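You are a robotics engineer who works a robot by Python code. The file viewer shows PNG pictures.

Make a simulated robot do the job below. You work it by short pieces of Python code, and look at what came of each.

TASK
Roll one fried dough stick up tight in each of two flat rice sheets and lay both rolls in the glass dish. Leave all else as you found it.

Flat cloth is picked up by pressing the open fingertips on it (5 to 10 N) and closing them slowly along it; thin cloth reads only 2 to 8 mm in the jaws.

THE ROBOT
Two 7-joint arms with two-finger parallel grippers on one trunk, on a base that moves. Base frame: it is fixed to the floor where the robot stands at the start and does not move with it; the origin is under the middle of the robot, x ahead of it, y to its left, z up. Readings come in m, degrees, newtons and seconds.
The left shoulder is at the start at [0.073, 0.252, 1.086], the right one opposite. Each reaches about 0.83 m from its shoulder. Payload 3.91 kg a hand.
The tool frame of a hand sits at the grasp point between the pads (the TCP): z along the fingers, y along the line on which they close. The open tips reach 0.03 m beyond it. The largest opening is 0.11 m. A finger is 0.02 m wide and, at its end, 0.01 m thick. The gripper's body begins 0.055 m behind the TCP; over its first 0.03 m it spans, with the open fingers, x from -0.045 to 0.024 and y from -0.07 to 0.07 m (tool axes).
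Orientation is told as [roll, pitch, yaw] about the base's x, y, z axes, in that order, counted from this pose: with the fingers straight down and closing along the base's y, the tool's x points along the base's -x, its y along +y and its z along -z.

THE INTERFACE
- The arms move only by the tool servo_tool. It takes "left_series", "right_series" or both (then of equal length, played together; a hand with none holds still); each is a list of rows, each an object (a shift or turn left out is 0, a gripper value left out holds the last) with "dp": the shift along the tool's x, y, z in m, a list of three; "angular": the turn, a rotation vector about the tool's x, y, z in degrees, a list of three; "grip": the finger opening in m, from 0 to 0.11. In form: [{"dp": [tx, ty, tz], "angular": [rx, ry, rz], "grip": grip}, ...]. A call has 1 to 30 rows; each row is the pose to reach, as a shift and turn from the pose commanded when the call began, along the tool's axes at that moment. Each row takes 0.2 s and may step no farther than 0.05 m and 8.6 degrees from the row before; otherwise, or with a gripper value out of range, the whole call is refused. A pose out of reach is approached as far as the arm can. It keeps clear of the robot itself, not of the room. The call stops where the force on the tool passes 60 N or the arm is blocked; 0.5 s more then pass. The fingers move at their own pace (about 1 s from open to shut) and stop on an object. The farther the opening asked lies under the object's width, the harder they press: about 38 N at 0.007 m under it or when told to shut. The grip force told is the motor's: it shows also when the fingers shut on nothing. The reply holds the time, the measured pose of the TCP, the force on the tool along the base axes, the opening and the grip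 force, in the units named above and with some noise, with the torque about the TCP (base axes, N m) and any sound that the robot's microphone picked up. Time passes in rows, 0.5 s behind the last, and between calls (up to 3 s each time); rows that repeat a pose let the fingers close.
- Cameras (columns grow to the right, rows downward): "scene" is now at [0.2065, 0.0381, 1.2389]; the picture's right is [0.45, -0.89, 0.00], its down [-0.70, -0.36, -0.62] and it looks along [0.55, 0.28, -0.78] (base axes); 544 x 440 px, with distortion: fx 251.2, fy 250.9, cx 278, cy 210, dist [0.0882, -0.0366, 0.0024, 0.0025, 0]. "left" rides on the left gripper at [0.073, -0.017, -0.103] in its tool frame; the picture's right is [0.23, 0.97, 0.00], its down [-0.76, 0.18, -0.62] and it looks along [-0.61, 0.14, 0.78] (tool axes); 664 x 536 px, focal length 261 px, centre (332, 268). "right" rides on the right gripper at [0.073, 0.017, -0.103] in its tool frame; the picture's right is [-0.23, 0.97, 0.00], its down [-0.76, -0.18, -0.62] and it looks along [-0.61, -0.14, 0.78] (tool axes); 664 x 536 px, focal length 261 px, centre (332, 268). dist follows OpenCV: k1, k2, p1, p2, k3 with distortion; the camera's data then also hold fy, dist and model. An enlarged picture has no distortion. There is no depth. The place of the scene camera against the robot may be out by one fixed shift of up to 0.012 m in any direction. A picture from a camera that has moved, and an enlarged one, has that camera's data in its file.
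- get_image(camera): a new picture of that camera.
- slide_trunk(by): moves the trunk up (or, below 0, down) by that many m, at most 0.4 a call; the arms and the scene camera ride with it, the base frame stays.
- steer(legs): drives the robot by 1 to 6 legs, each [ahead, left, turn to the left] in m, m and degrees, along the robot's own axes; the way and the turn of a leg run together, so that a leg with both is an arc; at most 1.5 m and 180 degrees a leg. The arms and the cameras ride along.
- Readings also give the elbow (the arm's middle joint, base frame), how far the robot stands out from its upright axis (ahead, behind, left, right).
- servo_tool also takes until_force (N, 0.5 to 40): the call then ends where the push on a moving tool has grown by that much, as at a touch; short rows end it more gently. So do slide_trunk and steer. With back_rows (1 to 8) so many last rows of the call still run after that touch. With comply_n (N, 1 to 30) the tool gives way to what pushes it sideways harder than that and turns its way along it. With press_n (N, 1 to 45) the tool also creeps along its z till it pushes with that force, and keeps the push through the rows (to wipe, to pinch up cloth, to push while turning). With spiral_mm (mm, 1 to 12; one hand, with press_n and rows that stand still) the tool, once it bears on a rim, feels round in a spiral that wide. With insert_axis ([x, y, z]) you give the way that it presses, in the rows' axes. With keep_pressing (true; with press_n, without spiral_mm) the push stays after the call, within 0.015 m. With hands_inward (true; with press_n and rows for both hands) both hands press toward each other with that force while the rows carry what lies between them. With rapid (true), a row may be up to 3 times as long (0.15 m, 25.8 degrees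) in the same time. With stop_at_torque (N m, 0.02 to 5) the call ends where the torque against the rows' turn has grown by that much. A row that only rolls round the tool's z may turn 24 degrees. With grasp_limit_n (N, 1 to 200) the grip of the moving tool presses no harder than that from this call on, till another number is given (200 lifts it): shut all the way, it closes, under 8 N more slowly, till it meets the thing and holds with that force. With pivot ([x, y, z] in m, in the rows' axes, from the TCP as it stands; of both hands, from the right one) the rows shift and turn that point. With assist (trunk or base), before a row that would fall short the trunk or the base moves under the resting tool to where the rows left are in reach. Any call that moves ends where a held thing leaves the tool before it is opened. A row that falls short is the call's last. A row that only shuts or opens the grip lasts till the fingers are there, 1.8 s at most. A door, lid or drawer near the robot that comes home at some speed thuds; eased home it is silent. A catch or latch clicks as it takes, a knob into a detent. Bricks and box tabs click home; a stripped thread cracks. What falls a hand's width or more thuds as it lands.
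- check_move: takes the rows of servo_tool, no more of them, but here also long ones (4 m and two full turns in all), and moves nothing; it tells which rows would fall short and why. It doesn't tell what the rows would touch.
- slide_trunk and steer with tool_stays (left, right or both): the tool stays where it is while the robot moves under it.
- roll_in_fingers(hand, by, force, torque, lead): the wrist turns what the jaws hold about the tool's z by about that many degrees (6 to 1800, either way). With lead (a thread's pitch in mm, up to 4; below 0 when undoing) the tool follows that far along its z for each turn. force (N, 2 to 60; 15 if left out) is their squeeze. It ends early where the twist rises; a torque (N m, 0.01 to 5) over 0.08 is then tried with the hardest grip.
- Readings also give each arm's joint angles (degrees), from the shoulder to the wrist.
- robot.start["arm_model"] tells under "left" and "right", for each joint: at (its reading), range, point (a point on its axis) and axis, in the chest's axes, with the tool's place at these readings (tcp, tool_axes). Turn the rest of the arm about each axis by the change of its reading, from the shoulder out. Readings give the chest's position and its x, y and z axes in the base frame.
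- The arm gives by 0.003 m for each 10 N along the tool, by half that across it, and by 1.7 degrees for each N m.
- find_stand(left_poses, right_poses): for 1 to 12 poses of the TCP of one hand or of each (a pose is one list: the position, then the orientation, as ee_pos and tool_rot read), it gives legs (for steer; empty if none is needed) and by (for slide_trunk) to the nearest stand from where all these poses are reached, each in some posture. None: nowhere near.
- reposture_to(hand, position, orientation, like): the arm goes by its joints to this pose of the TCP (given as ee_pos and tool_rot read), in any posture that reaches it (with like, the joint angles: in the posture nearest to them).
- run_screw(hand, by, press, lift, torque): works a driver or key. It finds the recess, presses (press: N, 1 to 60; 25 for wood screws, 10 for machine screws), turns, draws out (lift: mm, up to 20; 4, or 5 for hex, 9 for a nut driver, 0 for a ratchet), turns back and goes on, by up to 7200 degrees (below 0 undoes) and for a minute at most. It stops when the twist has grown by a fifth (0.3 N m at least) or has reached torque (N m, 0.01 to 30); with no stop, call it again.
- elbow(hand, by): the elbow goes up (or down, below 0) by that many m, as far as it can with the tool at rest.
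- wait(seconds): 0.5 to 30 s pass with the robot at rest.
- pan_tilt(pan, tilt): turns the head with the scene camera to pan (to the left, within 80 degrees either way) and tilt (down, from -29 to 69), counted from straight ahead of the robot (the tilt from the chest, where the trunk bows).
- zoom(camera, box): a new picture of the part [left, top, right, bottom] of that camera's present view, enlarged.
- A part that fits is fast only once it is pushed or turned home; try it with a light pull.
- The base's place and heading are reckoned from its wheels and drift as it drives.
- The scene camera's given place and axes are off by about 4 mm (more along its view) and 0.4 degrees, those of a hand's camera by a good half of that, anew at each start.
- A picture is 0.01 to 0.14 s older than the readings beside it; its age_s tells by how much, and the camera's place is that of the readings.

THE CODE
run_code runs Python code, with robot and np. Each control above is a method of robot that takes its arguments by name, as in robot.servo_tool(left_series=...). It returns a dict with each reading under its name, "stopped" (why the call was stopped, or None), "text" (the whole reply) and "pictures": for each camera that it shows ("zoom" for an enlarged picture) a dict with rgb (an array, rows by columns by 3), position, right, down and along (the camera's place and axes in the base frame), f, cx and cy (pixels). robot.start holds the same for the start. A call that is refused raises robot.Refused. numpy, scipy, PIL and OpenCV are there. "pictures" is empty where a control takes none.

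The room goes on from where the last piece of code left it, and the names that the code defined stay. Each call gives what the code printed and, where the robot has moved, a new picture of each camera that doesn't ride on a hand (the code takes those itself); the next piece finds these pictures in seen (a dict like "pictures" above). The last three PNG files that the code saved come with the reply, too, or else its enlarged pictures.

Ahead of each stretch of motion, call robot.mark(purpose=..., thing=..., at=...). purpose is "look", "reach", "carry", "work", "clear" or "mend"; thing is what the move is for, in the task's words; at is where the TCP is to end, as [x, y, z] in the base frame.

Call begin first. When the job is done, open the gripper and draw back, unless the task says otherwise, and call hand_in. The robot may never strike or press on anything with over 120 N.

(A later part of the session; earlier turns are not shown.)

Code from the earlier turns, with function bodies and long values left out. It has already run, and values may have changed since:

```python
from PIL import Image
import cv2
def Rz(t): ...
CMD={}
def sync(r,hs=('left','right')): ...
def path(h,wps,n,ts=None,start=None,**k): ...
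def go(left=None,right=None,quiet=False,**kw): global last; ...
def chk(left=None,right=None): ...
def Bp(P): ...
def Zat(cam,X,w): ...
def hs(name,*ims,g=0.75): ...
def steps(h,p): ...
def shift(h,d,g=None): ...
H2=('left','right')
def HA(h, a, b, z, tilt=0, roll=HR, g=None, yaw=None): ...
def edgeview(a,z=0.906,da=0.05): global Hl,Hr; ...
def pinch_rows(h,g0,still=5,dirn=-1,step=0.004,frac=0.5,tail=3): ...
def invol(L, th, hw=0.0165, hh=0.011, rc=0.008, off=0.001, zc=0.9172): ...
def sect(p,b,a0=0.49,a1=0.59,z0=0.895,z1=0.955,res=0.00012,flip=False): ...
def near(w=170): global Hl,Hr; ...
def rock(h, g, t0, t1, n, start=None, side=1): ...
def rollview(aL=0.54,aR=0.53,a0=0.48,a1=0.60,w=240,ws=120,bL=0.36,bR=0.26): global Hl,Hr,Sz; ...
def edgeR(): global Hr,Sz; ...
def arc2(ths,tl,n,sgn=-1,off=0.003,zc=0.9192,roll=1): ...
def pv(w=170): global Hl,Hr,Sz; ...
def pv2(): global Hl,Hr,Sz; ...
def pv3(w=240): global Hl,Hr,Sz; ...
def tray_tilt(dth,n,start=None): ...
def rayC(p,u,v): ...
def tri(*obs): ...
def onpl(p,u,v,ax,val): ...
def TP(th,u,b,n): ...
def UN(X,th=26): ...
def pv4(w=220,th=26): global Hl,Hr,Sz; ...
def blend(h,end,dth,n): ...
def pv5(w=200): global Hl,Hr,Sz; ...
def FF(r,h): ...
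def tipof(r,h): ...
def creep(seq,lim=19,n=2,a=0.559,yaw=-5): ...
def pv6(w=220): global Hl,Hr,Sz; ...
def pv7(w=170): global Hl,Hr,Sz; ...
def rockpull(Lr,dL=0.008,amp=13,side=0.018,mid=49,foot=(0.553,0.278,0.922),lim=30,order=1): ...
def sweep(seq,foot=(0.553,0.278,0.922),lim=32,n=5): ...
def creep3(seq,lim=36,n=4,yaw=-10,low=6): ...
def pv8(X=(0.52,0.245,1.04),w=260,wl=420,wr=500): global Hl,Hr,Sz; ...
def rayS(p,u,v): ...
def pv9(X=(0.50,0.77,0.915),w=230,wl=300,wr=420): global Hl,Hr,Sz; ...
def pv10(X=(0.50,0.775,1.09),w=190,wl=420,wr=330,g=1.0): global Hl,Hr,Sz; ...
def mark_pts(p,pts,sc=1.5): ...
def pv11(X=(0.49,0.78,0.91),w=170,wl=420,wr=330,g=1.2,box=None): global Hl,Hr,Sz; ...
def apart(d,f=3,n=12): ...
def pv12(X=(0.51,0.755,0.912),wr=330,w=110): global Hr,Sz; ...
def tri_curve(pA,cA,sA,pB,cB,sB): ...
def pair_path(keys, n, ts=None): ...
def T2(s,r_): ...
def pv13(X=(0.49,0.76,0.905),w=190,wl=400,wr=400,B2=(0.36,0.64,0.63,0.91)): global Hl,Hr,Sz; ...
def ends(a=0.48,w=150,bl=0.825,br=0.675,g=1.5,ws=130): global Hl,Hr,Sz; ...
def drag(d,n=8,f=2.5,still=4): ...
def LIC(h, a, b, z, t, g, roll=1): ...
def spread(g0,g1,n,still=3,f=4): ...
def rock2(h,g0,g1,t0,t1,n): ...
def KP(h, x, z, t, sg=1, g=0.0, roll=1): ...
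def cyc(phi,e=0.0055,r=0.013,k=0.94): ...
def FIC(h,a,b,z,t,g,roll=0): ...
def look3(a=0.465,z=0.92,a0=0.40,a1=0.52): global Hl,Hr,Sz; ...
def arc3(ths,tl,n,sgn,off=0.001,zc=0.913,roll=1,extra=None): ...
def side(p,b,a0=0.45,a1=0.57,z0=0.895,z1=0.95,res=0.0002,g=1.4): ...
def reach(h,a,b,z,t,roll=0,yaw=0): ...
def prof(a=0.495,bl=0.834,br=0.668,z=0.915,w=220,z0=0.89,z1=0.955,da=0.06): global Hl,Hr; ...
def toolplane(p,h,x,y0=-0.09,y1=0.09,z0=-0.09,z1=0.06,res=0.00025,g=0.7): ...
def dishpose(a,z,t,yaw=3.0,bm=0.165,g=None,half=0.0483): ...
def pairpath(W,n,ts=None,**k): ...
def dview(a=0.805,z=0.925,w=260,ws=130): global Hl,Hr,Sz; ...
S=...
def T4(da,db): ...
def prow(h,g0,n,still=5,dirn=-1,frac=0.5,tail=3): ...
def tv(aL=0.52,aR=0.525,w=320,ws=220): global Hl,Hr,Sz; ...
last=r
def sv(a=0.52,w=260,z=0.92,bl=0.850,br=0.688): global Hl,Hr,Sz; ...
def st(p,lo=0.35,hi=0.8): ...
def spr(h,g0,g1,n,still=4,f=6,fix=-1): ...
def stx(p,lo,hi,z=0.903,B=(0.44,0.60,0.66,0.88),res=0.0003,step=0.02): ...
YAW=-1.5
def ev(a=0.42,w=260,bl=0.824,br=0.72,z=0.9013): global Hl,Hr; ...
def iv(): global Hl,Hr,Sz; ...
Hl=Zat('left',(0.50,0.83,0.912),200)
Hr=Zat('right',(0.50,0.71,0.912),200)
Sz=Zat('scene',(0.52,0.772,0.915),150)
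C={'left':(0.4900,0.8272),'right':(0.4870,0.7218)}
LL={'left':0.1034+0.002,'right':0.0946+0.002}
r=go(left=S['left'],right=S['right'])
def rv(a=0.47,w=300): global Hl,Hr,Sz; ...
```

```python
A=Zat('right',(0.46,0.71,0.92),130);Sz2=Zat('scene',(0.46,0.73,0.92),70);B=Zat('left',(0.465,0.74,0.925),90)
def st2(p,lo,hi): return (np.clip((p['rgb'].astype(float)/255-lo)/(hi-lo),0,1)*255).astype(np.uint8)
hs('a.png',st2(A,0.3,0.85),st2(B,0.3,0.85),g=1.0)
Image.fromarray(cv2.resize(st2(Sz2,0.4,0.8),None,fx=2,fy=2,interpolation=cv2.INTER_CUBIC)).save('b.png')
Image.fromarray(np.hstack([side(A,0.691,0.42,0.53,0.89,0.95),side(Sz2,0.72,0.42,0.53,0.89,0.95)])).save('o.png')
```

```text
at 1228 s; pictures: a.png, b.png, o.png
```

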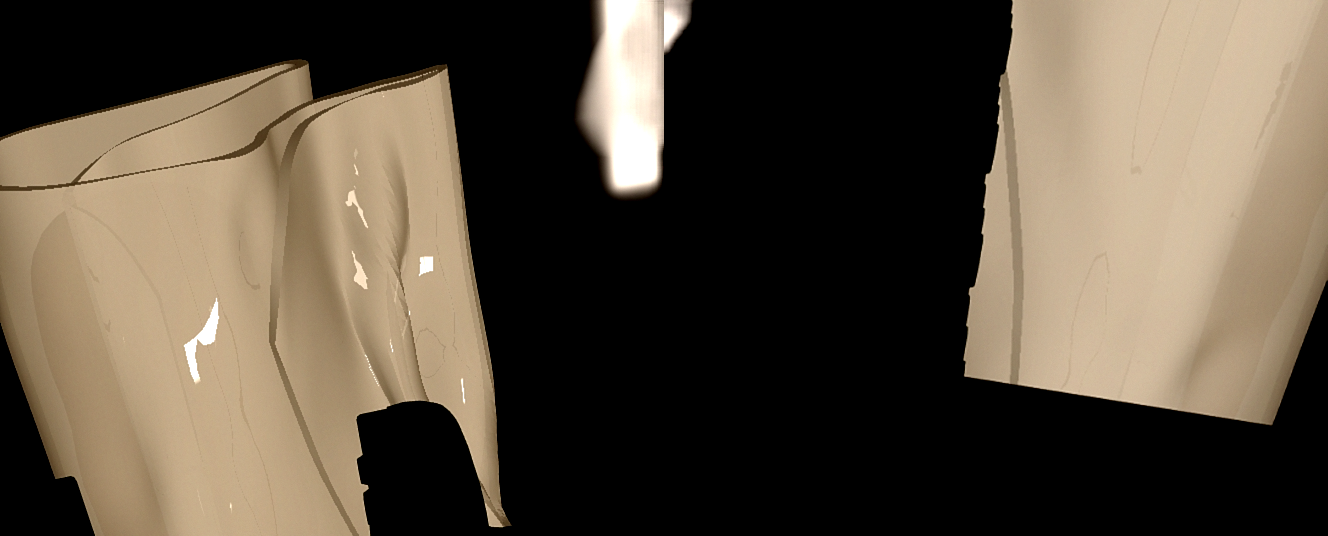

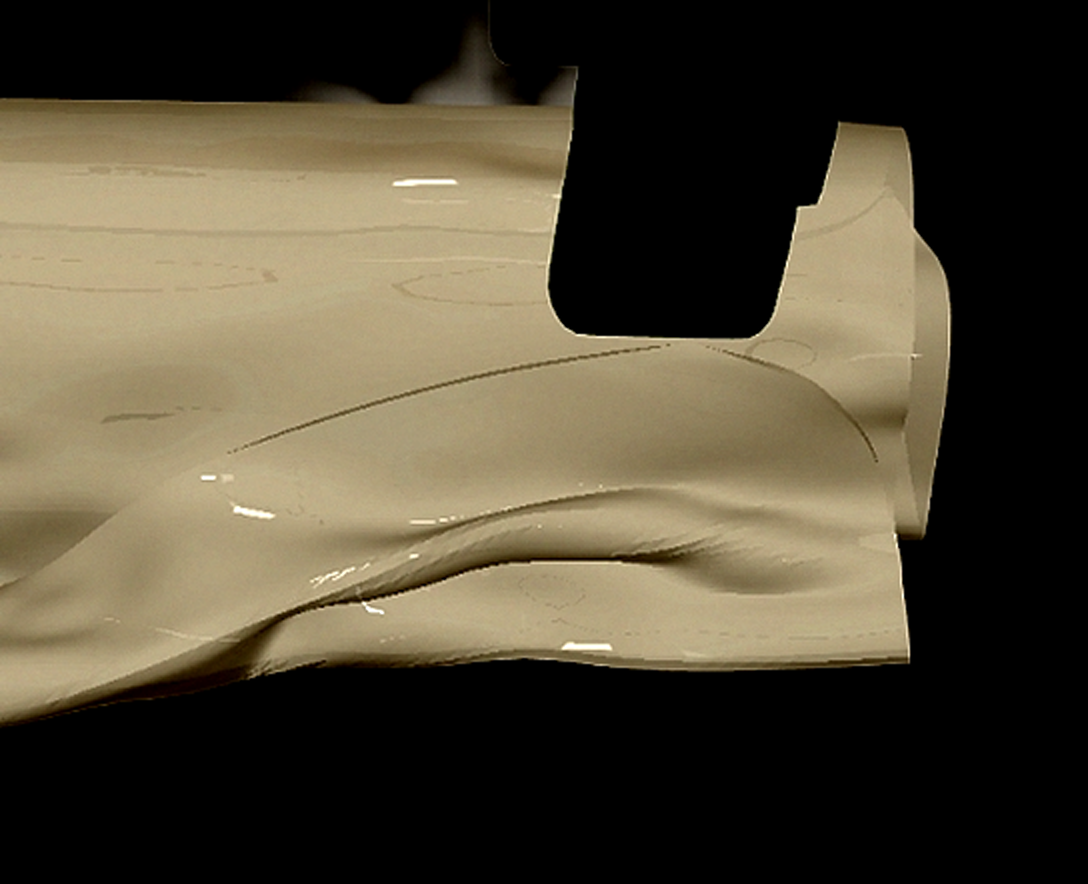

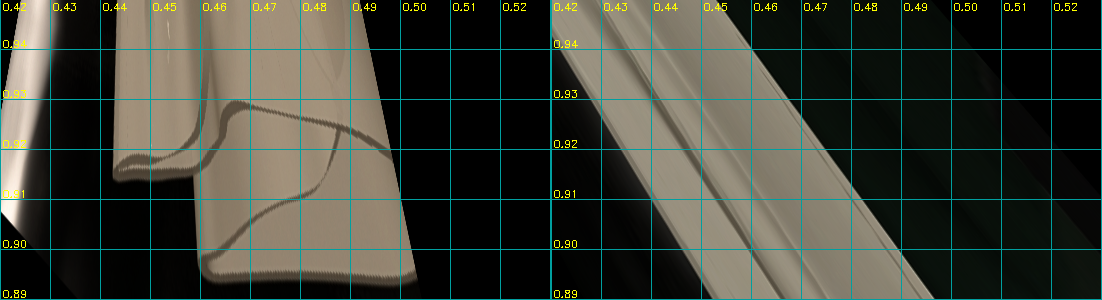

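```python
print(A['rgb'].shape,Sz2['rgb'].shape)
# intersect the right-camera ray through the corner with the scene rays along the edge
for uv in [(272,345),(300,425),(330,490),(278,230)]:
    best=None
    for x,y in [(240,448),(300,425),(360,406),(420,389),(480,376),(540,364),(600,354),(660,346),(690,345),(720,349),(750,357),(790,372),(820,392),(850,420),(877,460)]:
        X,e=tri((A,*uv),(Sz2,x/2,y/2))
        if best is None or e[0]<best[1][0]: best=(X,e,(x,y))
    print(uv,best)
# left camera view of the same edge
for uv in [(1005-664,80),(1015-664,220),(1016-664,370)]:
    best=None
    for x,y in [(240,448),(300,425),(360,406),(420,389),(480,376),(540,364),(600,354),(660,346),(690,345),(720,349),(750,357)]:
        X,e=tri((B,*uv),(Sz2,x/2,y/2))
        if best is None or e[0]<best[1][0]: best=(X,e,(x,y))
    print('L',uv,best)
print(tri((A,447,67),(Sz2,909/2,662/2)),tri((A,306,62),(Sz2,924/2,538/2)))
```

```text
(536, 664, 3) (442, 544, 3)
(272, 345) (array([0.4689, 0.7155, 0.9264]), [0.0001, 0.0001], (690, 345))
(300, 425) (array([0.4671, 0.7255, 0.9284]), [0.0006, 0.0006], (600, 354))
(330, 490) (array([0.4658, 0.7376, 0.9259]), [0.0003, 0.0003], (480, 376))
(278, 230) (array([0.4651, 0.7022, 0.9236]), [0.0002, 0.0002], (820, 392))
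L (341, 80) (array([0.463 , 0.7623, 0.9166]), [0.0002, 0.0002], (240, 448))
L (351, 220) (array([0.467 , 0.7437, 0.9206]), [0.0007, 0.0007], (420, 389))
L (352, 370) (array([0.4689, 0.7246, 0.926 ]), [0.0006, 0.0006], (600, 354))
(array([0.4424, 0.6933, 0.9074]), [0.0001, 0.0001]) (array([0.4593, 0.6894, 0.9045]), [0.0001, 0.0001])
at 1228 s; pictures: none, as the robot has not moved
```

```python
robot.mark(purpose='mend',thing='open out the folded-back end of the second roll',at=Bp([0.456,0.721,0.953]))
sL=[(p,q,0.0) for p,q,g in path('left',[HA('left',0.485,0.824,0.945,tilt=-1,roll=1),HA('left',0.486,0.824,0.935,tilt=0,roll=1)],8)]
sR=[(p,q,0.017) for p,q,g in path('right',[FIC('right',0.478,0.721,0.948,-20,0.017,roll=1),FIC('right',0.478,0.721,0.9365,-30,0.017,roll=1)],8)]
print(steps('right',sR));chk(left=sL,right=sR)
r=go(left=sL,right=sR)
r=go(left=[shift('left',[0,0,-0.001*i]) for i in range(1,13)],until_force=2.5)
def mv(a=0.468):
    global Hr,Hl
    Hr=Zat('right',(a,0.715,0.922),150);Hl=Zat('left',(a,0.73,0.925),110);hs('a.png',st2(Hr,0.0,0.9),st2(Hl,0.0,0.9),g=1.1)
    Image.fromarray(np.hstack([side(Hr,0.712,0.42,0.53,0.89,0.96,g=1.1),side(Hr,0.691,0.42,0.53,0.89,0.96,g=1.1)])).save('o.png')
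mv()
```

```text
(np.float64(0.006647808983320414), np.float64(4.482982859872564))
every row is in reach
t 1230.1 stopped: None ["left joints allow a turn about the tool's z of: [160.0, -190.0]", "right joints allow a turn about the tool's z of: [170.0, -200.0]", 'stops so far: 2, the hardest at 82 N']
  left P [0.4869 0.8248 0.965 ] tip [0.487  0.8243 0.935 ] z [ 0.0031 -0.0175 -0.9998] F [ 0.2 -0.4  0.2] T [0.   0.   0.01] gap 0.0 29.8 q [130.  22. -95. 100. 100. -86. -14.]
  right P [0.4573 0.7203 0.9567] tip [0.4724 0.7204 0.9307] z [ 0.5017  0.0048 -0.865 ] F [-0.2 -0.4  1.2] T [0.   0.   0.02] gap 0.0168 0.1 q [ 134.   23. -101.  125.   68.  -85.   16.]
t 1232.6 stopped: stopped in row 10 (left hand): the force on the tool changed by as much as was asked; the commanded pose now lies on the row's line, as far along as the tool got ["left joints allow a turn about the tool's z of: [160.0, -190.0]", 'stops so far: 2, the hardest at 82 N', "stopped in row 10 (left hand): the force on the tool changed by as much as was asked; the commanded pose now lies on the row's line, as far along as the tool got"]
  left P [0.4866 0.8246 0.96  ] tip [0.4868 0.824  0.93  ] z [ 0.0048 -0.0193 -0.9998] F [ 0.5 -0.4  1.2] T [-0.05 -0.    0.01] gap 0.0 29.7 q [129.  22. -95. 101.  99. -86. -13.]
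at 1233 s; pictures: scene, a.png, o.png
```

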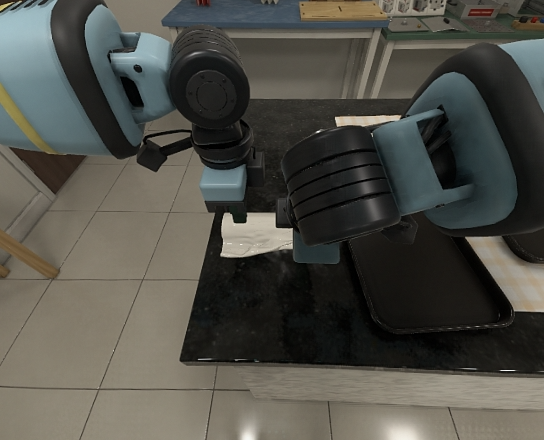

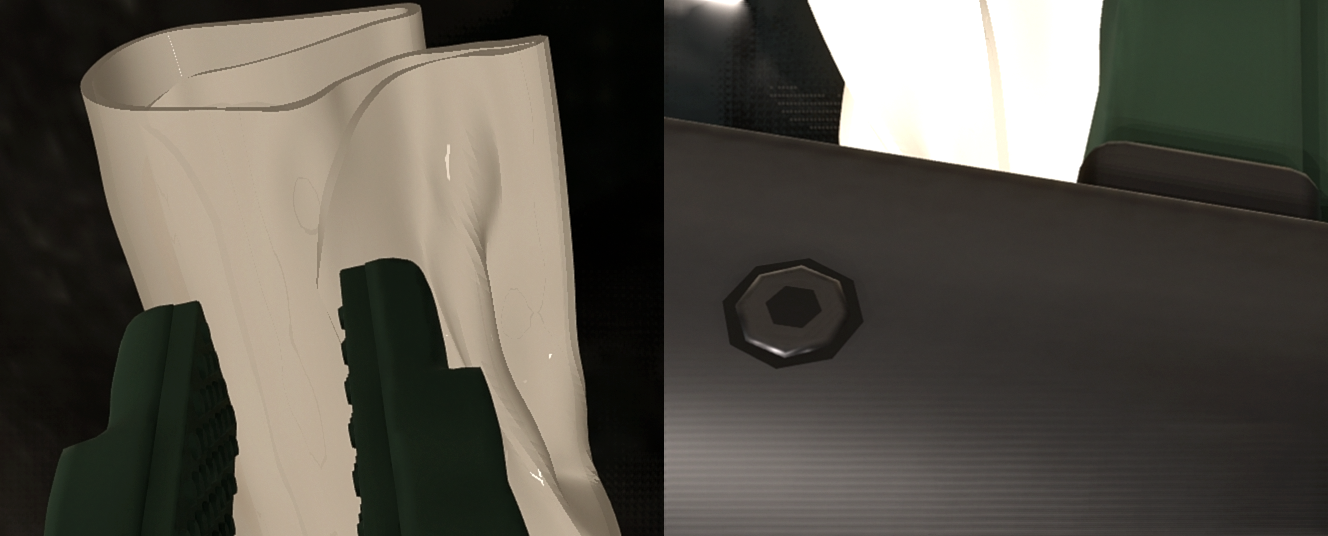

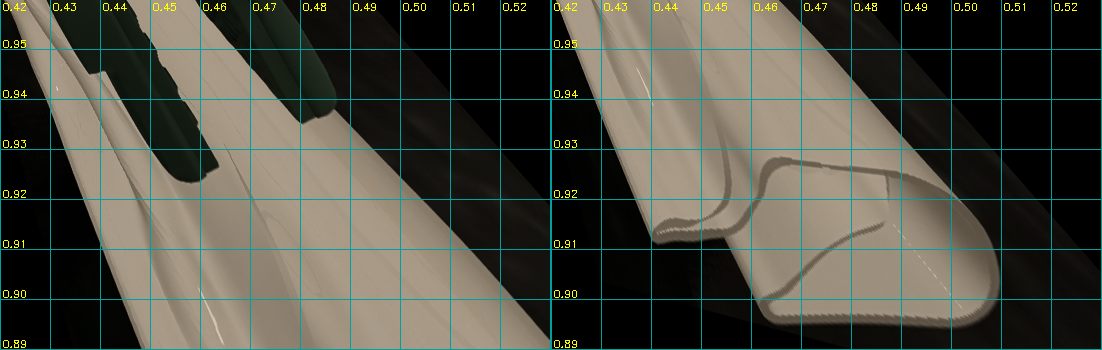

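```python
sync(r);sync(last,['right'])
P,R,_=CMD['right'];y=R[:,1]*np.sign(R[0,1])
P1=P+np.array([-0.0035,0,-0.0062])
sR=[(P+(P1-P)*s,R,None) for s in (0.35,0.7,0.9,1.0)]
sL=[shift('left',[0,0,-0.001])]*4
r=go(left=sL,right=sR)
mv()
```

```text
t 1233.7 stopped: None ["left joints allow a turn about the tool's z of: [160.0, -190.0]", "right joints allow a turn about the tool's z of: [170.0, -200.0]", 'stops so far: 2, the hardest at 82 N']
  left P [0.4865 0.8251 0.9596] tip [0.4866 0.8245 0.9296] z [ 0.0048 -0.0193 -0.9998] F [-0.2  0.5  2.5] T [-0.04 -0.01 -0.01] gap 0.0 29.2 q [129.  22. -95. 101.  99. -86. -13.]
  right P [0.455  0.7215 0.9512] tip [0.4701 0.7217 0.9252] z [ 0.5017  0.0063 -0.865 ] F [-0.   0.8  0. ] T [-0.01 -0.01 -0.05] gap 0.0168 0.0 q [ 133.   23. -102.  126.   67.  -85.   17.]
at 1234 s; pictures: scene, a.png, o.png
```

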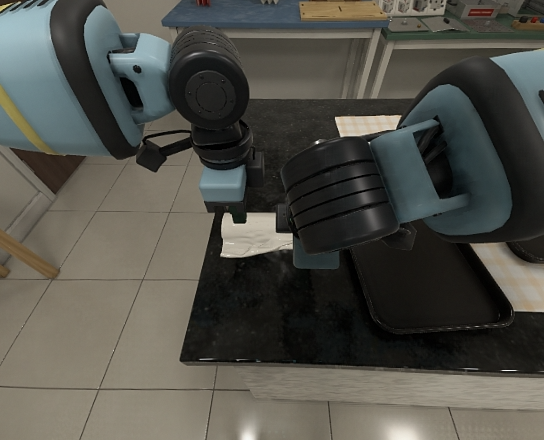

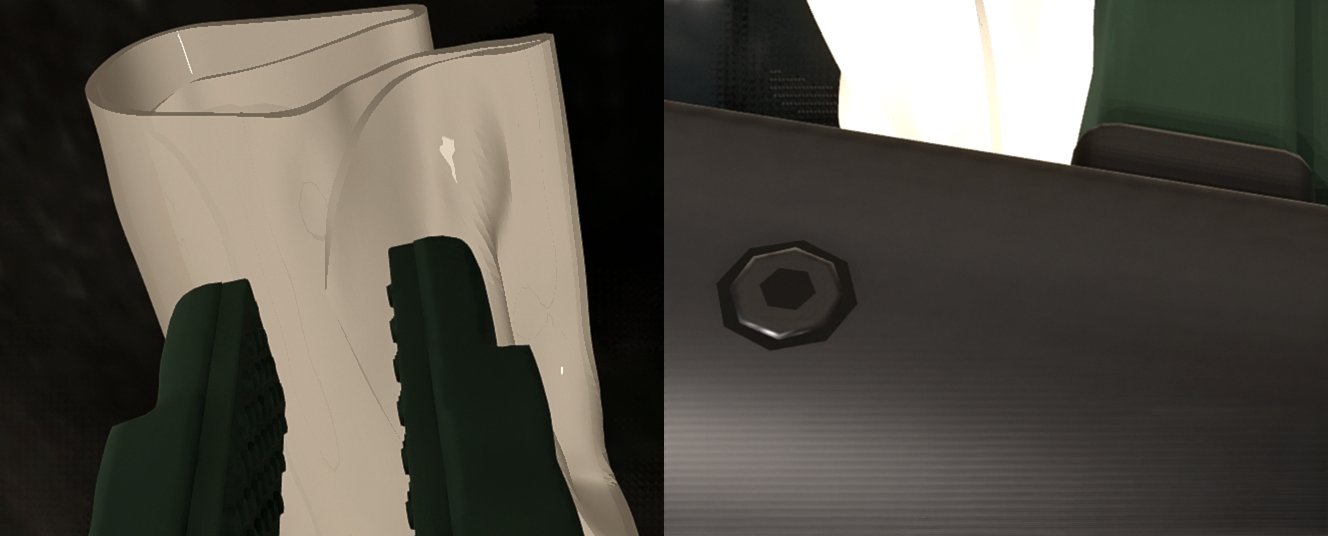

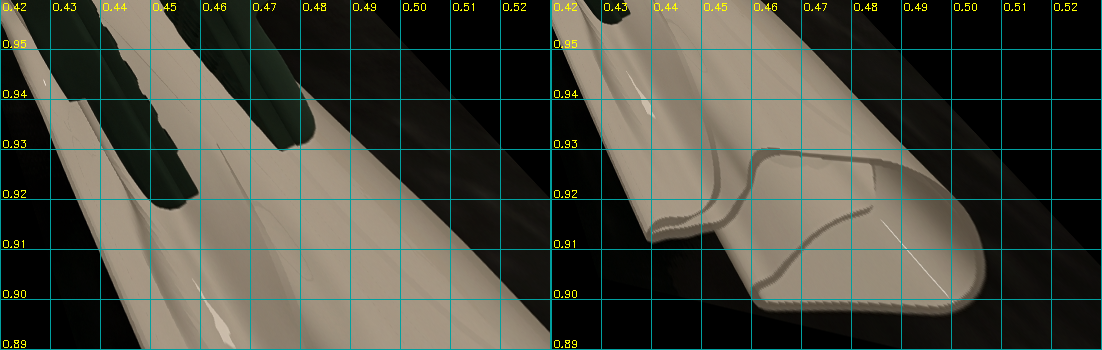

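```python
P,R,_=CMD['right'];y=R[:,1]*np.sign(R[0,1]);sR=[(P+[0,0,-0.0012],R,None)]
for g,dz in [(0.0133,-0.002),(0.0133,-0.0025),(0.0098,-0.003),(0.0098,-0.003),(0.0063,-0.003),(0.0063,-0.003),(0.003,-0.003),(0.0,-0.003),(0.0,-0.003)]:
    sR.append((P-y*(0.0168-max(g,0.003))/2*0.9+[0,0,dz],R,g))
r=go(right=sR,grasp_limit_n=10)
mv(a=0.462)
```

```text
t 1236.2 stopped: None ["right joints allow a turn about the tool's z of: [170.0, -200.0]", 'stops so far: 2, the hardest at 82 N']
  right P [0.4486 0.7221 0.9456] tip [0.4637 0.7223 0.9196] z [ 0.5017  0.0055 -0.865 ] F [-0.1 -0.4  2.7] T [ 0.03 -0.04 -0.03] gap 0.0021 13.0 q [ 132.   22. -102.  127.   66.  -85.   19.]
at 1236 s; pictures: scene, a.png, o.png
```

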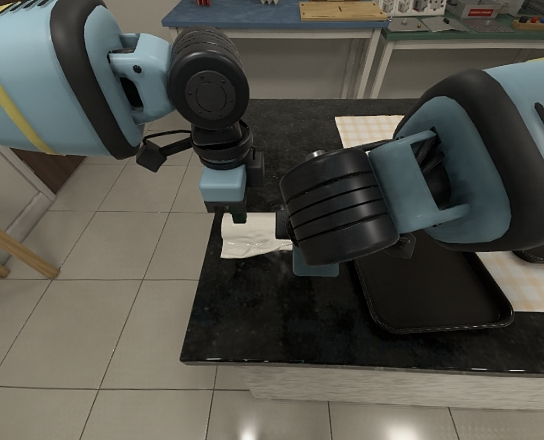

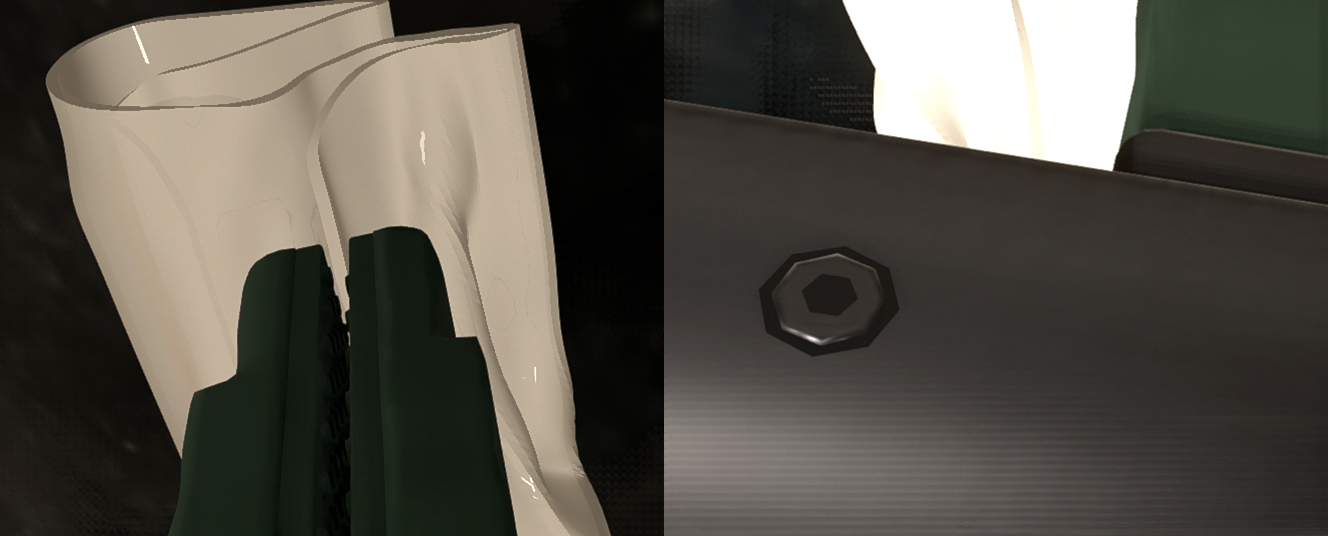

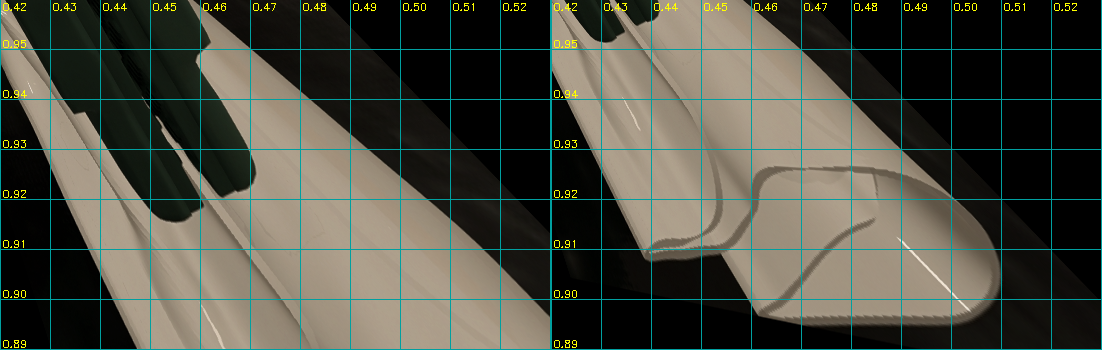

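```python
sync(r,['right']);CMD['right']=(CMD['right'][0],CMD['right'][1],0.0)
sR=path('right',[HA('right',0.455,0.7223,0.9245,tilt=-29,roll=1),HA('right',0.438,0.722,0.924,tilt=-26,roll=1),HA('right',0.422,0.7215,0.918,tilt=-22,roll=1)],12)
chk(right=sR)
r=go(left=[shift('left',[0,0,-0.001])]*2)
r=go(right=sR,until_force=7)
def mv2(a=0.45):
    global Hr,Hl
    Hr=Zat('right',(a,0.725,0.915),230);Hl=Zat('left',(a,0.80,0.915),330);hs('a.png',st2(Hl,0.0,0.95),st2(Hr,0.0,0.9),g=1.2)
    Image.fromarray(side(Hr,0.691,0.39,0.53,0.89,0.96,g=1.1)).save('o.png')
mv2()
```

```text
every row is in reach
t 1236.6 stopped: None ["left joints allow a turn about the tool's z of: [160.0, -190.0]", 'stops so far: 2, the hardest at 82 N']
  left P [0.4854 0.8252 0.9582] tip [0.4856 0.8246 0.9282] z [ 0.0065 -0.0211 -0.9998] F [ 0.1 -0.9  3.4] T [-0.03  0.02 -0.01] gap 0.0 30.2 q [129.  22. -95. 101.  99. -86. -13.]
t 1239.3 stopped: None ["right joints allow a turn about the tool's z of: [160.0, -190.0]", 'stops so far: 2, the hardest at 82 N']
  right P [0.4113 0.7205 0.9452] tip [0.4227 0.7206 0.9174] z [ 0.378   0.005  -0.9258] F [ 0.6 -0.1 -0.7] T [ 0.03 -0.03 -0.01] gap 0.0018 12.9 q [132.  23. -98. 129.  75. -86.  19.]
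at 1239 s; pictures: scene, a.png, o.png
```

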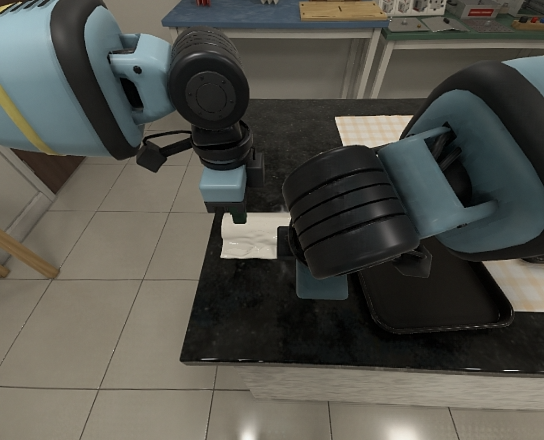

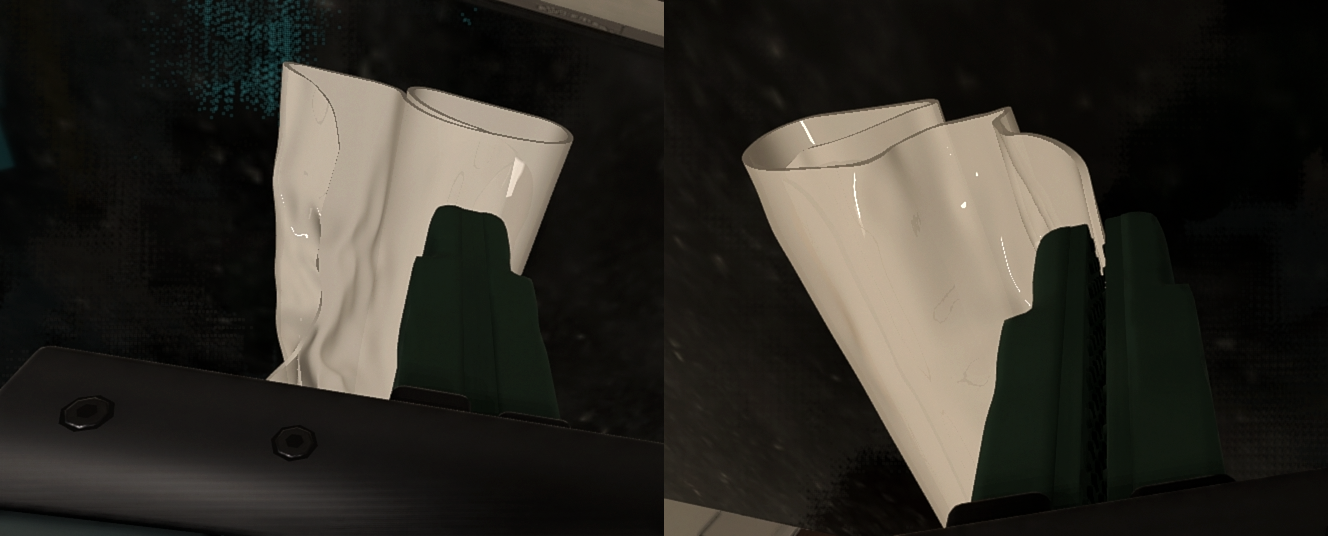

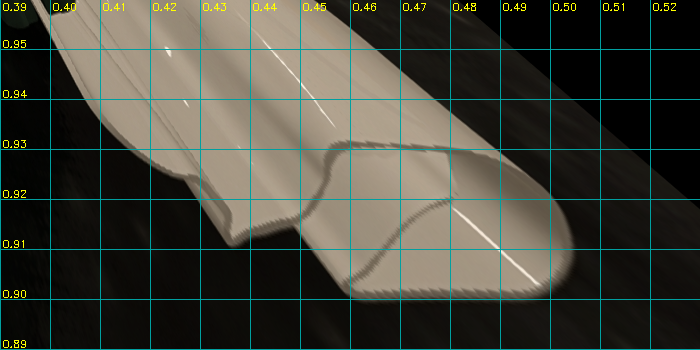

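```python
sR=path('right',[HA('right',0.399,0.7205,0.9105,tilt=-16,roll=1)],9)
chk(right=sR)
r=go(right=sR,until_force=3.5)
mv2(a=0.44)
```

```text
every row is in reach
t 1241.3 stopped: None ["right joints allow a turn about the tool's z of: [160.0, -190.0]", 'stops so far: 2, the hardest at 82 N']
  right P [0.3906 0.72   0.9394] tip [0.399  0.7201 0.9106] z [ 0.2791  0.0037 -0.9602] F [ 0.6 -0.4  0. ] T [ 0.01 -0.04  0.  ] gap 0.0017 12.1 q [130.  23. -97. 130.  80. -86.  19.]
at 1241 s; pictures: scene, a.png, o.png
```

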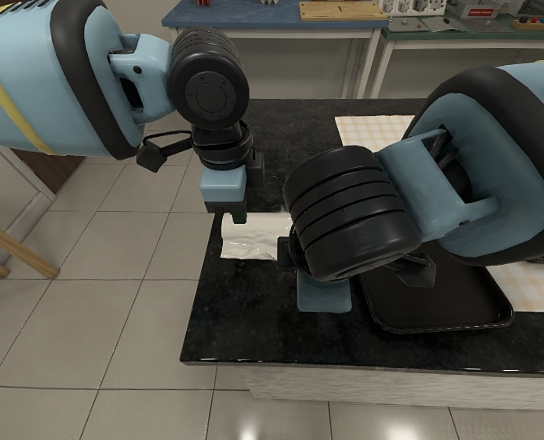

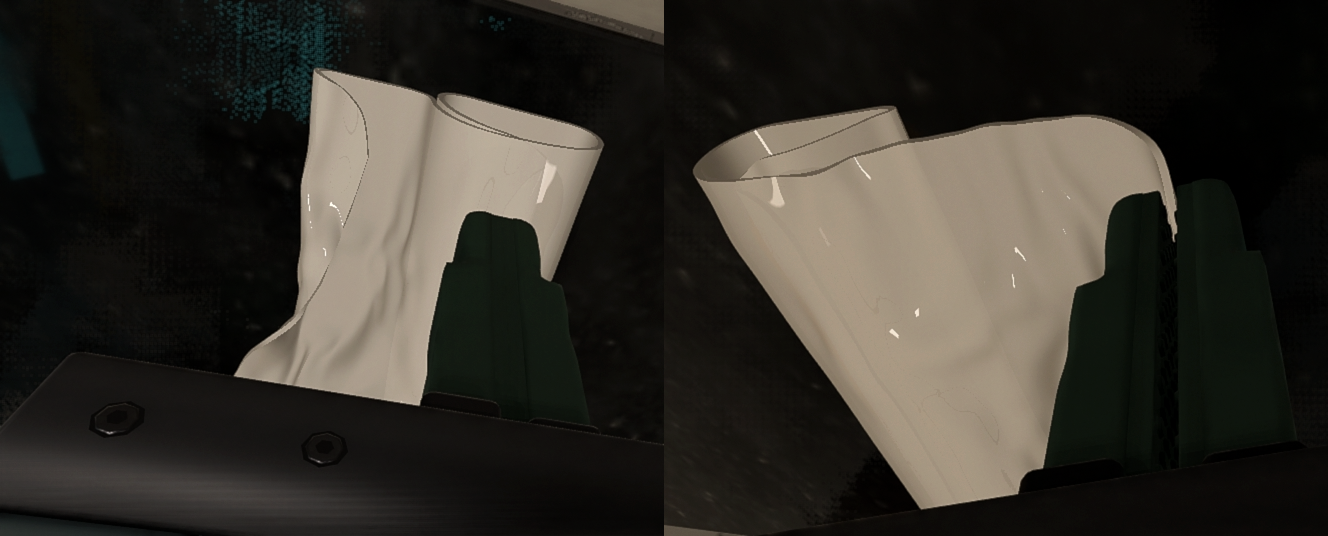

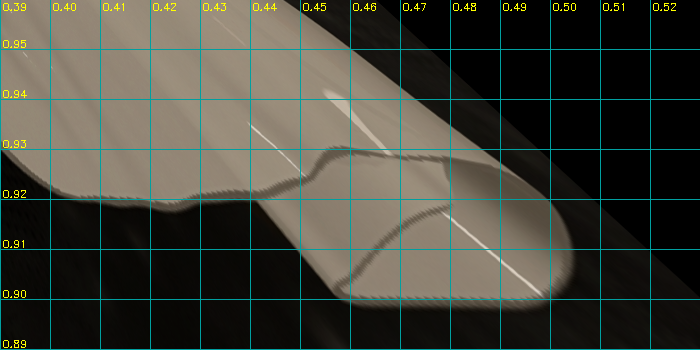

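```python
YAW=-2.0
robot.mark(purpose='reach',thing='second roll',at=Bp([0.485,0.772,0.938]))
sync(r,['right']);P,R,_=CMD['right'];ax=-R[:,2]
op=[(P+[0.003,0,-0.003],R,None),(P+[0.003,0,-0.003],R,0.009),(P+[0.001,0,-0.002],R,0.013),(P+ax*0.008,R,0.013),(P+ax*0.018,R,0.013)]
pth=path('right',[HA('right',0.43,0.722,0.948,tilt=-9,roll=3),HA('right',0.482,0.724,0.945,tilt=-2,roll=4)],9,start=op[-1])
sR=op+[(p,q,(0.060 if i>=1 else None)) for i,(p,q,g) in enumerate(pth)]
sL=[(CMD['left'][0],CMD['left'][1],None)]*5+[(p,q,(0.060 if i>=3 else None)) for i,(p,q,g) in enumerate(path('left',[HA('left',0.486,0.823,0.942,tilt=-1,roll=3),HA('left',0.4855,0.821,0.945,tilt=-2,roll=4)],9))]
print(steps('right',sR));chk(left=sL,right=sR)
r=go(left=sL,right=sR)
def rv(a=0.47,w=330,z=0.915,da=0.085):
    global Hl,Hr,Sz
    Hl=Zat('left',(a,0.81,0.912),w);Hr=Zat('right',(a,0.735,0.912),w);hs('a.png',Hl,Hr,g=1.3)
    Sz=Zat('scene',(a,0.772,0.915),150);hs('b.png',cv2.resize(Sz['rgb'],None,fx=1.7,fy=1.7,interpolation=cv2.INTER_CUBIC),g=1.3)
    Bq=(a-da,a+0.06,0.675,0.87)
    Image.fromarray(np.hstack([stx(p,0.0,0.85,z=z,B=Bq,res=0.00028,step=0.01) for p in (Hl,Hr)])).save('c.png')
rv()
```

```text
(np.float64(0.015668205766748242), np.float64(2.5988547744308113))
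every row is in reach
t 1244.8 stopped: None ["left joints allow a turn about the tool's z of: [160.0, -190.0]", "right joints allow a turn about the tool's z of: [180.0, -160.0]", 'stops so far: 2, the hardest at 82 N']
  left P [0.4838 0.8232 0.973 ] tip [0.4846 0.8211 0.9431] z [ 0.0271 -0.0708 -0.9971] F [ 0.6 -1.2  0.5] T [ 0.01  0.02 -0.05] gap 0.0602 0.0 q [130.  24. -93. 103.  99. -85. -14.]
  right P [0.4817 0.7214 0.9733] tip [0.4827 0.7235 0.9434] z [ 0.0321  0.0722 -0.9969] F [ 0.1  0.1 -0.1] T [-0.02 -0.01  0.  ] gap 0.0596 0.1 q [129.  24. -92. 104.  98. -85.  -9.]
at 1245 s; pictures: scene, a.png, b.png, c.png
```

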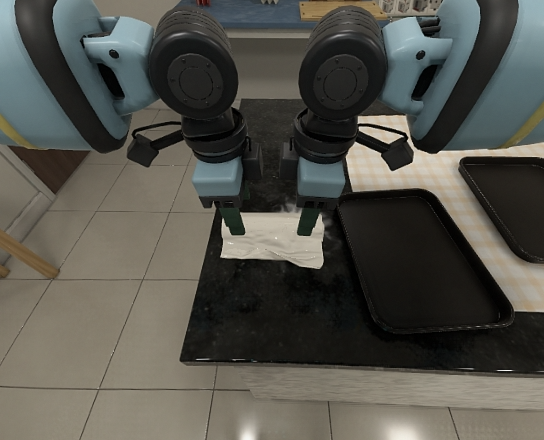

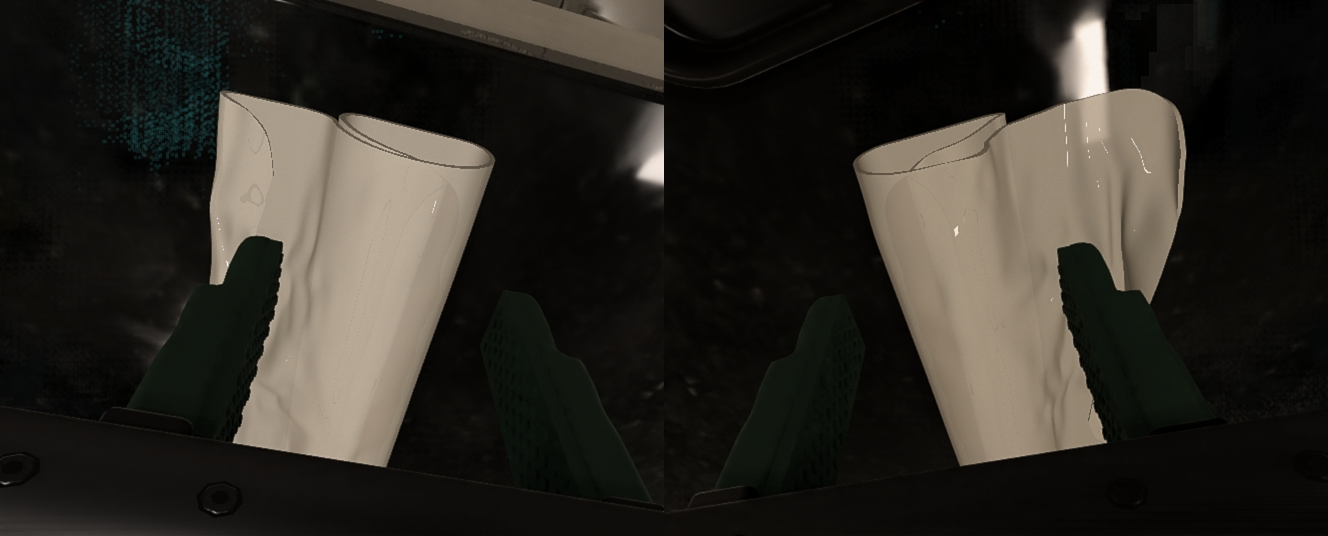

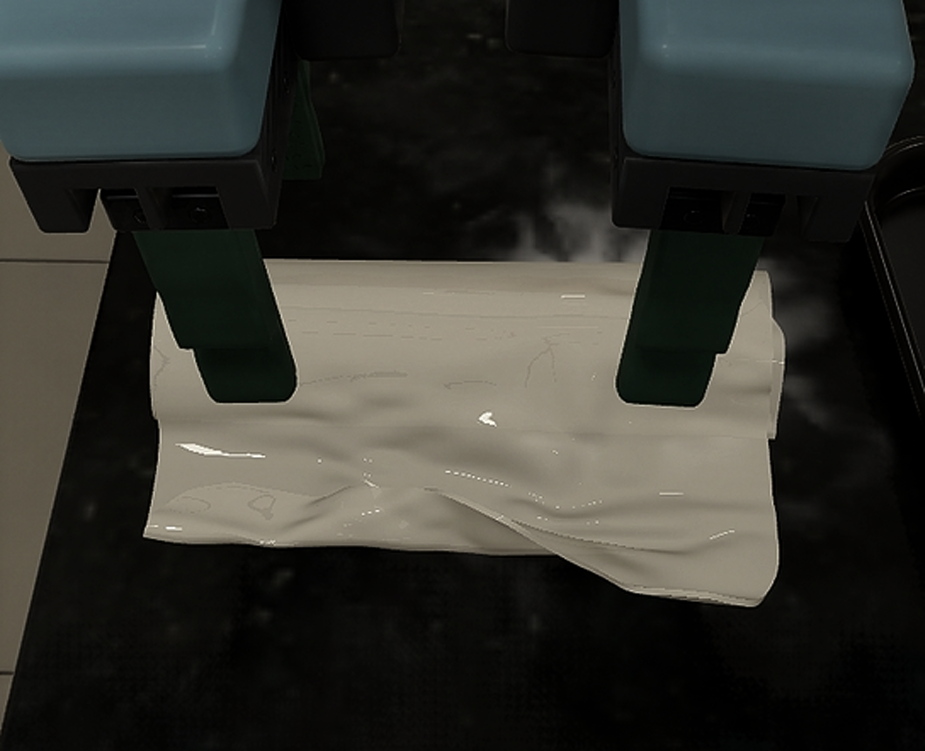

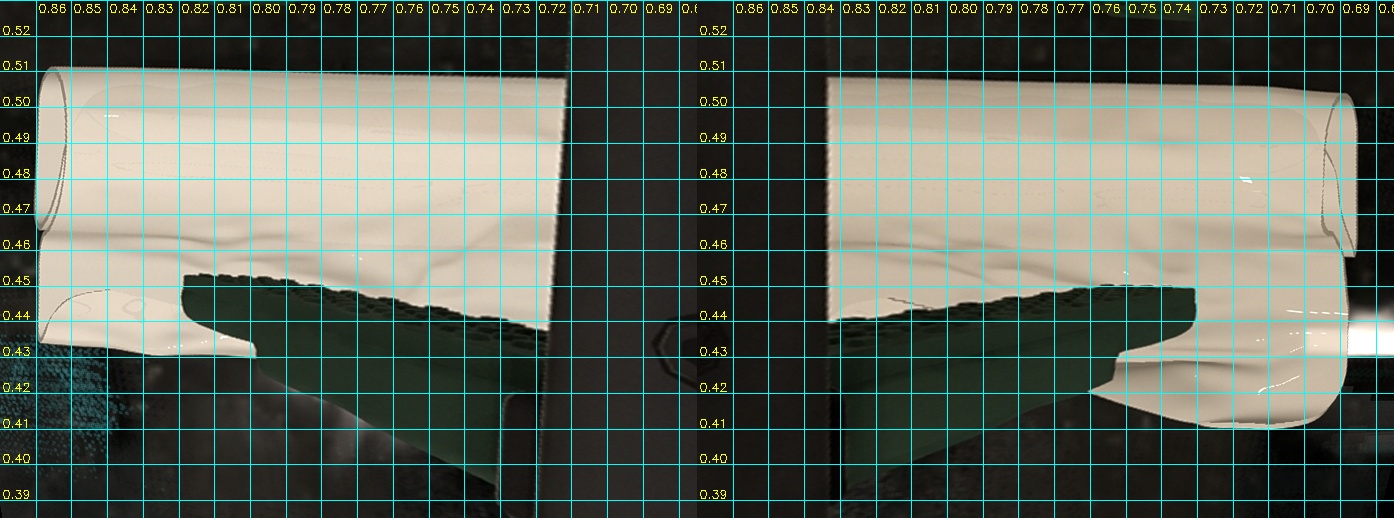

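```python
sync(r)
r=go(left=path('left',[shift('left',[0.001,0,-0.0345])],6),right=path('right',[shift('right',[0.0005,0,-0.035])],6))
S={h:[(CMD[h][0],CMD[h][1],g) for g in (0.055,0.05,0.045,0.04,0.0,0.0,0.0)] for h in H2}
r=go(left=S['left'],right=S['right'],grasp_limit_n=9)
prof(a=0.475,bl=0.855,br=0.690,z=0.915,w=240,z0=0.89,z1=0.96)
```

```text
t 1246.5 stopped: None ["left joints allow a turn about the tool's z of: [150.0, -210.0]", "right joints allow a turn about the tool's z of: [180.0, -160.0]", 'stops so far: 2, the hardest at 82 N']
  left P [0.4854 0.8233 0.9384] tip [0.4862 0.8213 0.9085] z [ 0.027  -0.0691 -0.9972] F [-0.6 -0.   0.4] T [ 0.02 -0.04 -0.03] gap 0.0602 0.0 q [126.  24. -95. 103.  95. -82. -13.]
  right P [0.4816 0.7228 0.9391] tip [0.4826 0.7249 0.9092] z [ 0.0321  0.0722 -0.9969] F [-0.4  0.4  0.7] T [-0.01  0.01  0.  ] gap 0.0596 0.2 q [126.  24. -94. 104.  94. -83.  -8.]
t 1249.0 stopped: None ["left joints allow a turn about the tool's z of: [150.0, -210.0]", "right joints allow a turn about the tool's z of: [180.0, -160.0]", 'stops so far: 2, the hardest at 82 N']
  left P [0.4851 0.8233 0.9383] tip [0.4859 0.8213 0.9084] z [ 0.027  -0.0691 -0.9972] F [-0.7  0.   0.7] T [ 0.03 -0.   -0.05] gap 0.0398 9.3 q [126.  24. -95. 103.  95. -82. -13.]
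  right P [0.4815 0.7228 0.9393] tip [0.4825 0.7249 0.9094] z [ 0.0322  0.0721 -0.9969] F [-0.1  0.1 -0.5] T [ 0.02  0.03 -0.02] gap 0.0394 9.2 q [126.  24. -94. 104.  94. -83.  -8.]
at 1249 s; pictures: scene, a.png, o.png
```

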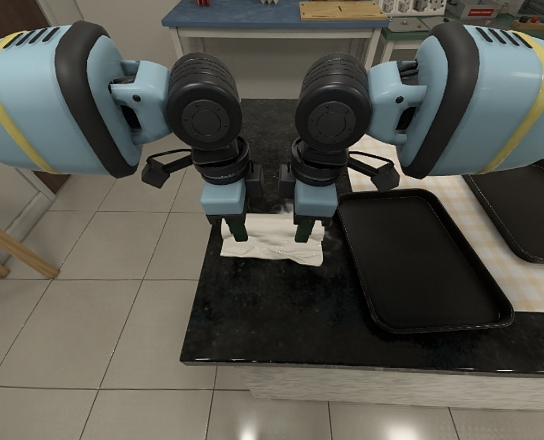

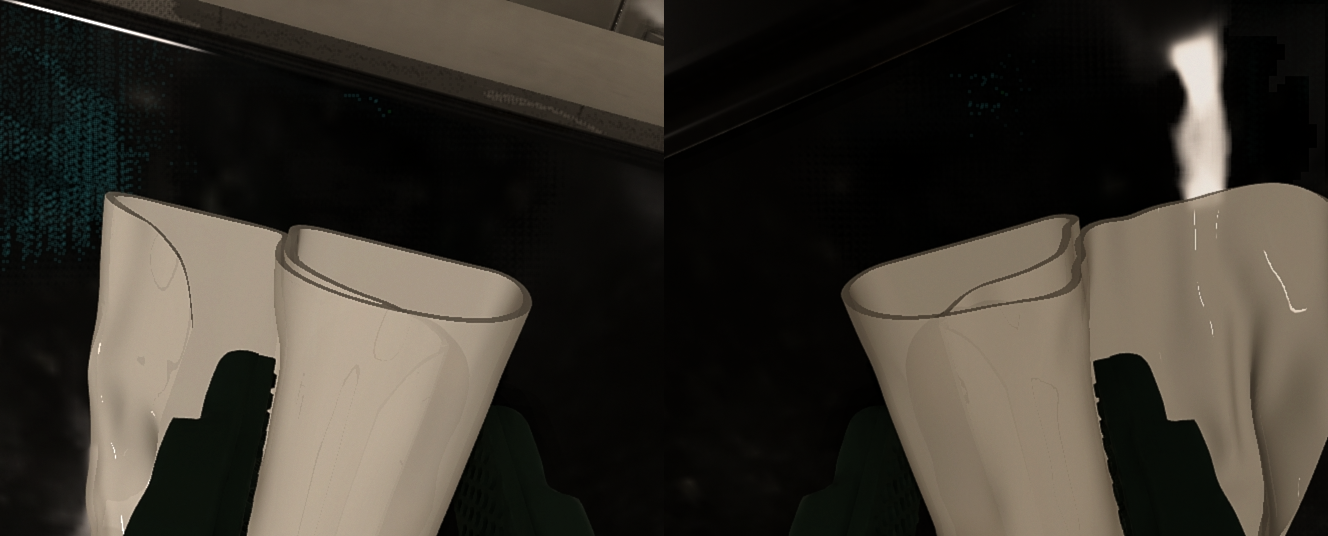

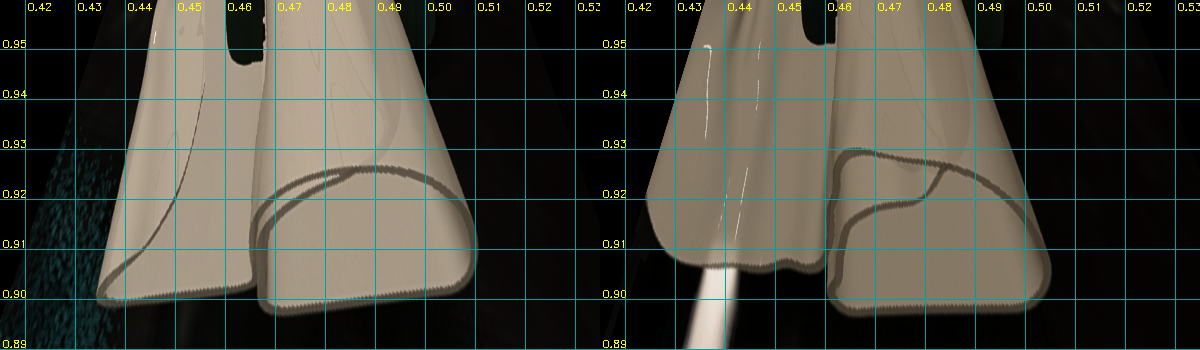

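```python
sync(r)
for h in H2: CMD[h]=(CMD[h][0],CMD[h][1],0.0)
robot.mark(purpose='work',thing='roll the tail under the second roll',at=Bp([0.46,0.773,0.943]))
u=Rz(YAW)@np.array([1.,0,0])
def both(W,n,**k):
    for h in H2: S[h]=path(h,[shift(h,u*da+np.array([0,0,dz])) for da,dz in W],n,**k)
both([(0.022,0.034),(0.072,0.060)],9)
r=go(left=S['left'],right=S['right'])
prof(a=0.545,bl=0.855,br=0.690,z=0.95,w=280,z0=0.89,z1=1.0)
```

```text
t 1251.2 stopped: None ["left joints allow a turn about the tool's z of: [140.0, -200.0]", "right joints allow a turn about the tool's z of: [220.0, -150.0]", 'stops so far: 2, the hardest at 82 N']
  left P [0.5578 0.8209 1.0001] tip [0.5586 0.8188 0.9702] z [ 0.0269 -0.0726 -0.997 ] F [ 0.1 -3.3  0.1] T [-0.12  0.03 -0.02] gap 0.0398 9.7 q [130.  18. -91.  83. 100. -89. -27.]
  right P [0.5533 0.7201 0.9998] tip [0.5542 0.7223 0.9699] z [ 0.0319  0.0758 -0.9966] F [-0.2  3.6  0. ] T [ 0.04 -0.01 -0.02] gap 0.0394 9.1 q [130.  20. -91.  85. 100. -89. -22.]
at 1251 s; pictures: scene, a.png, o.png
```

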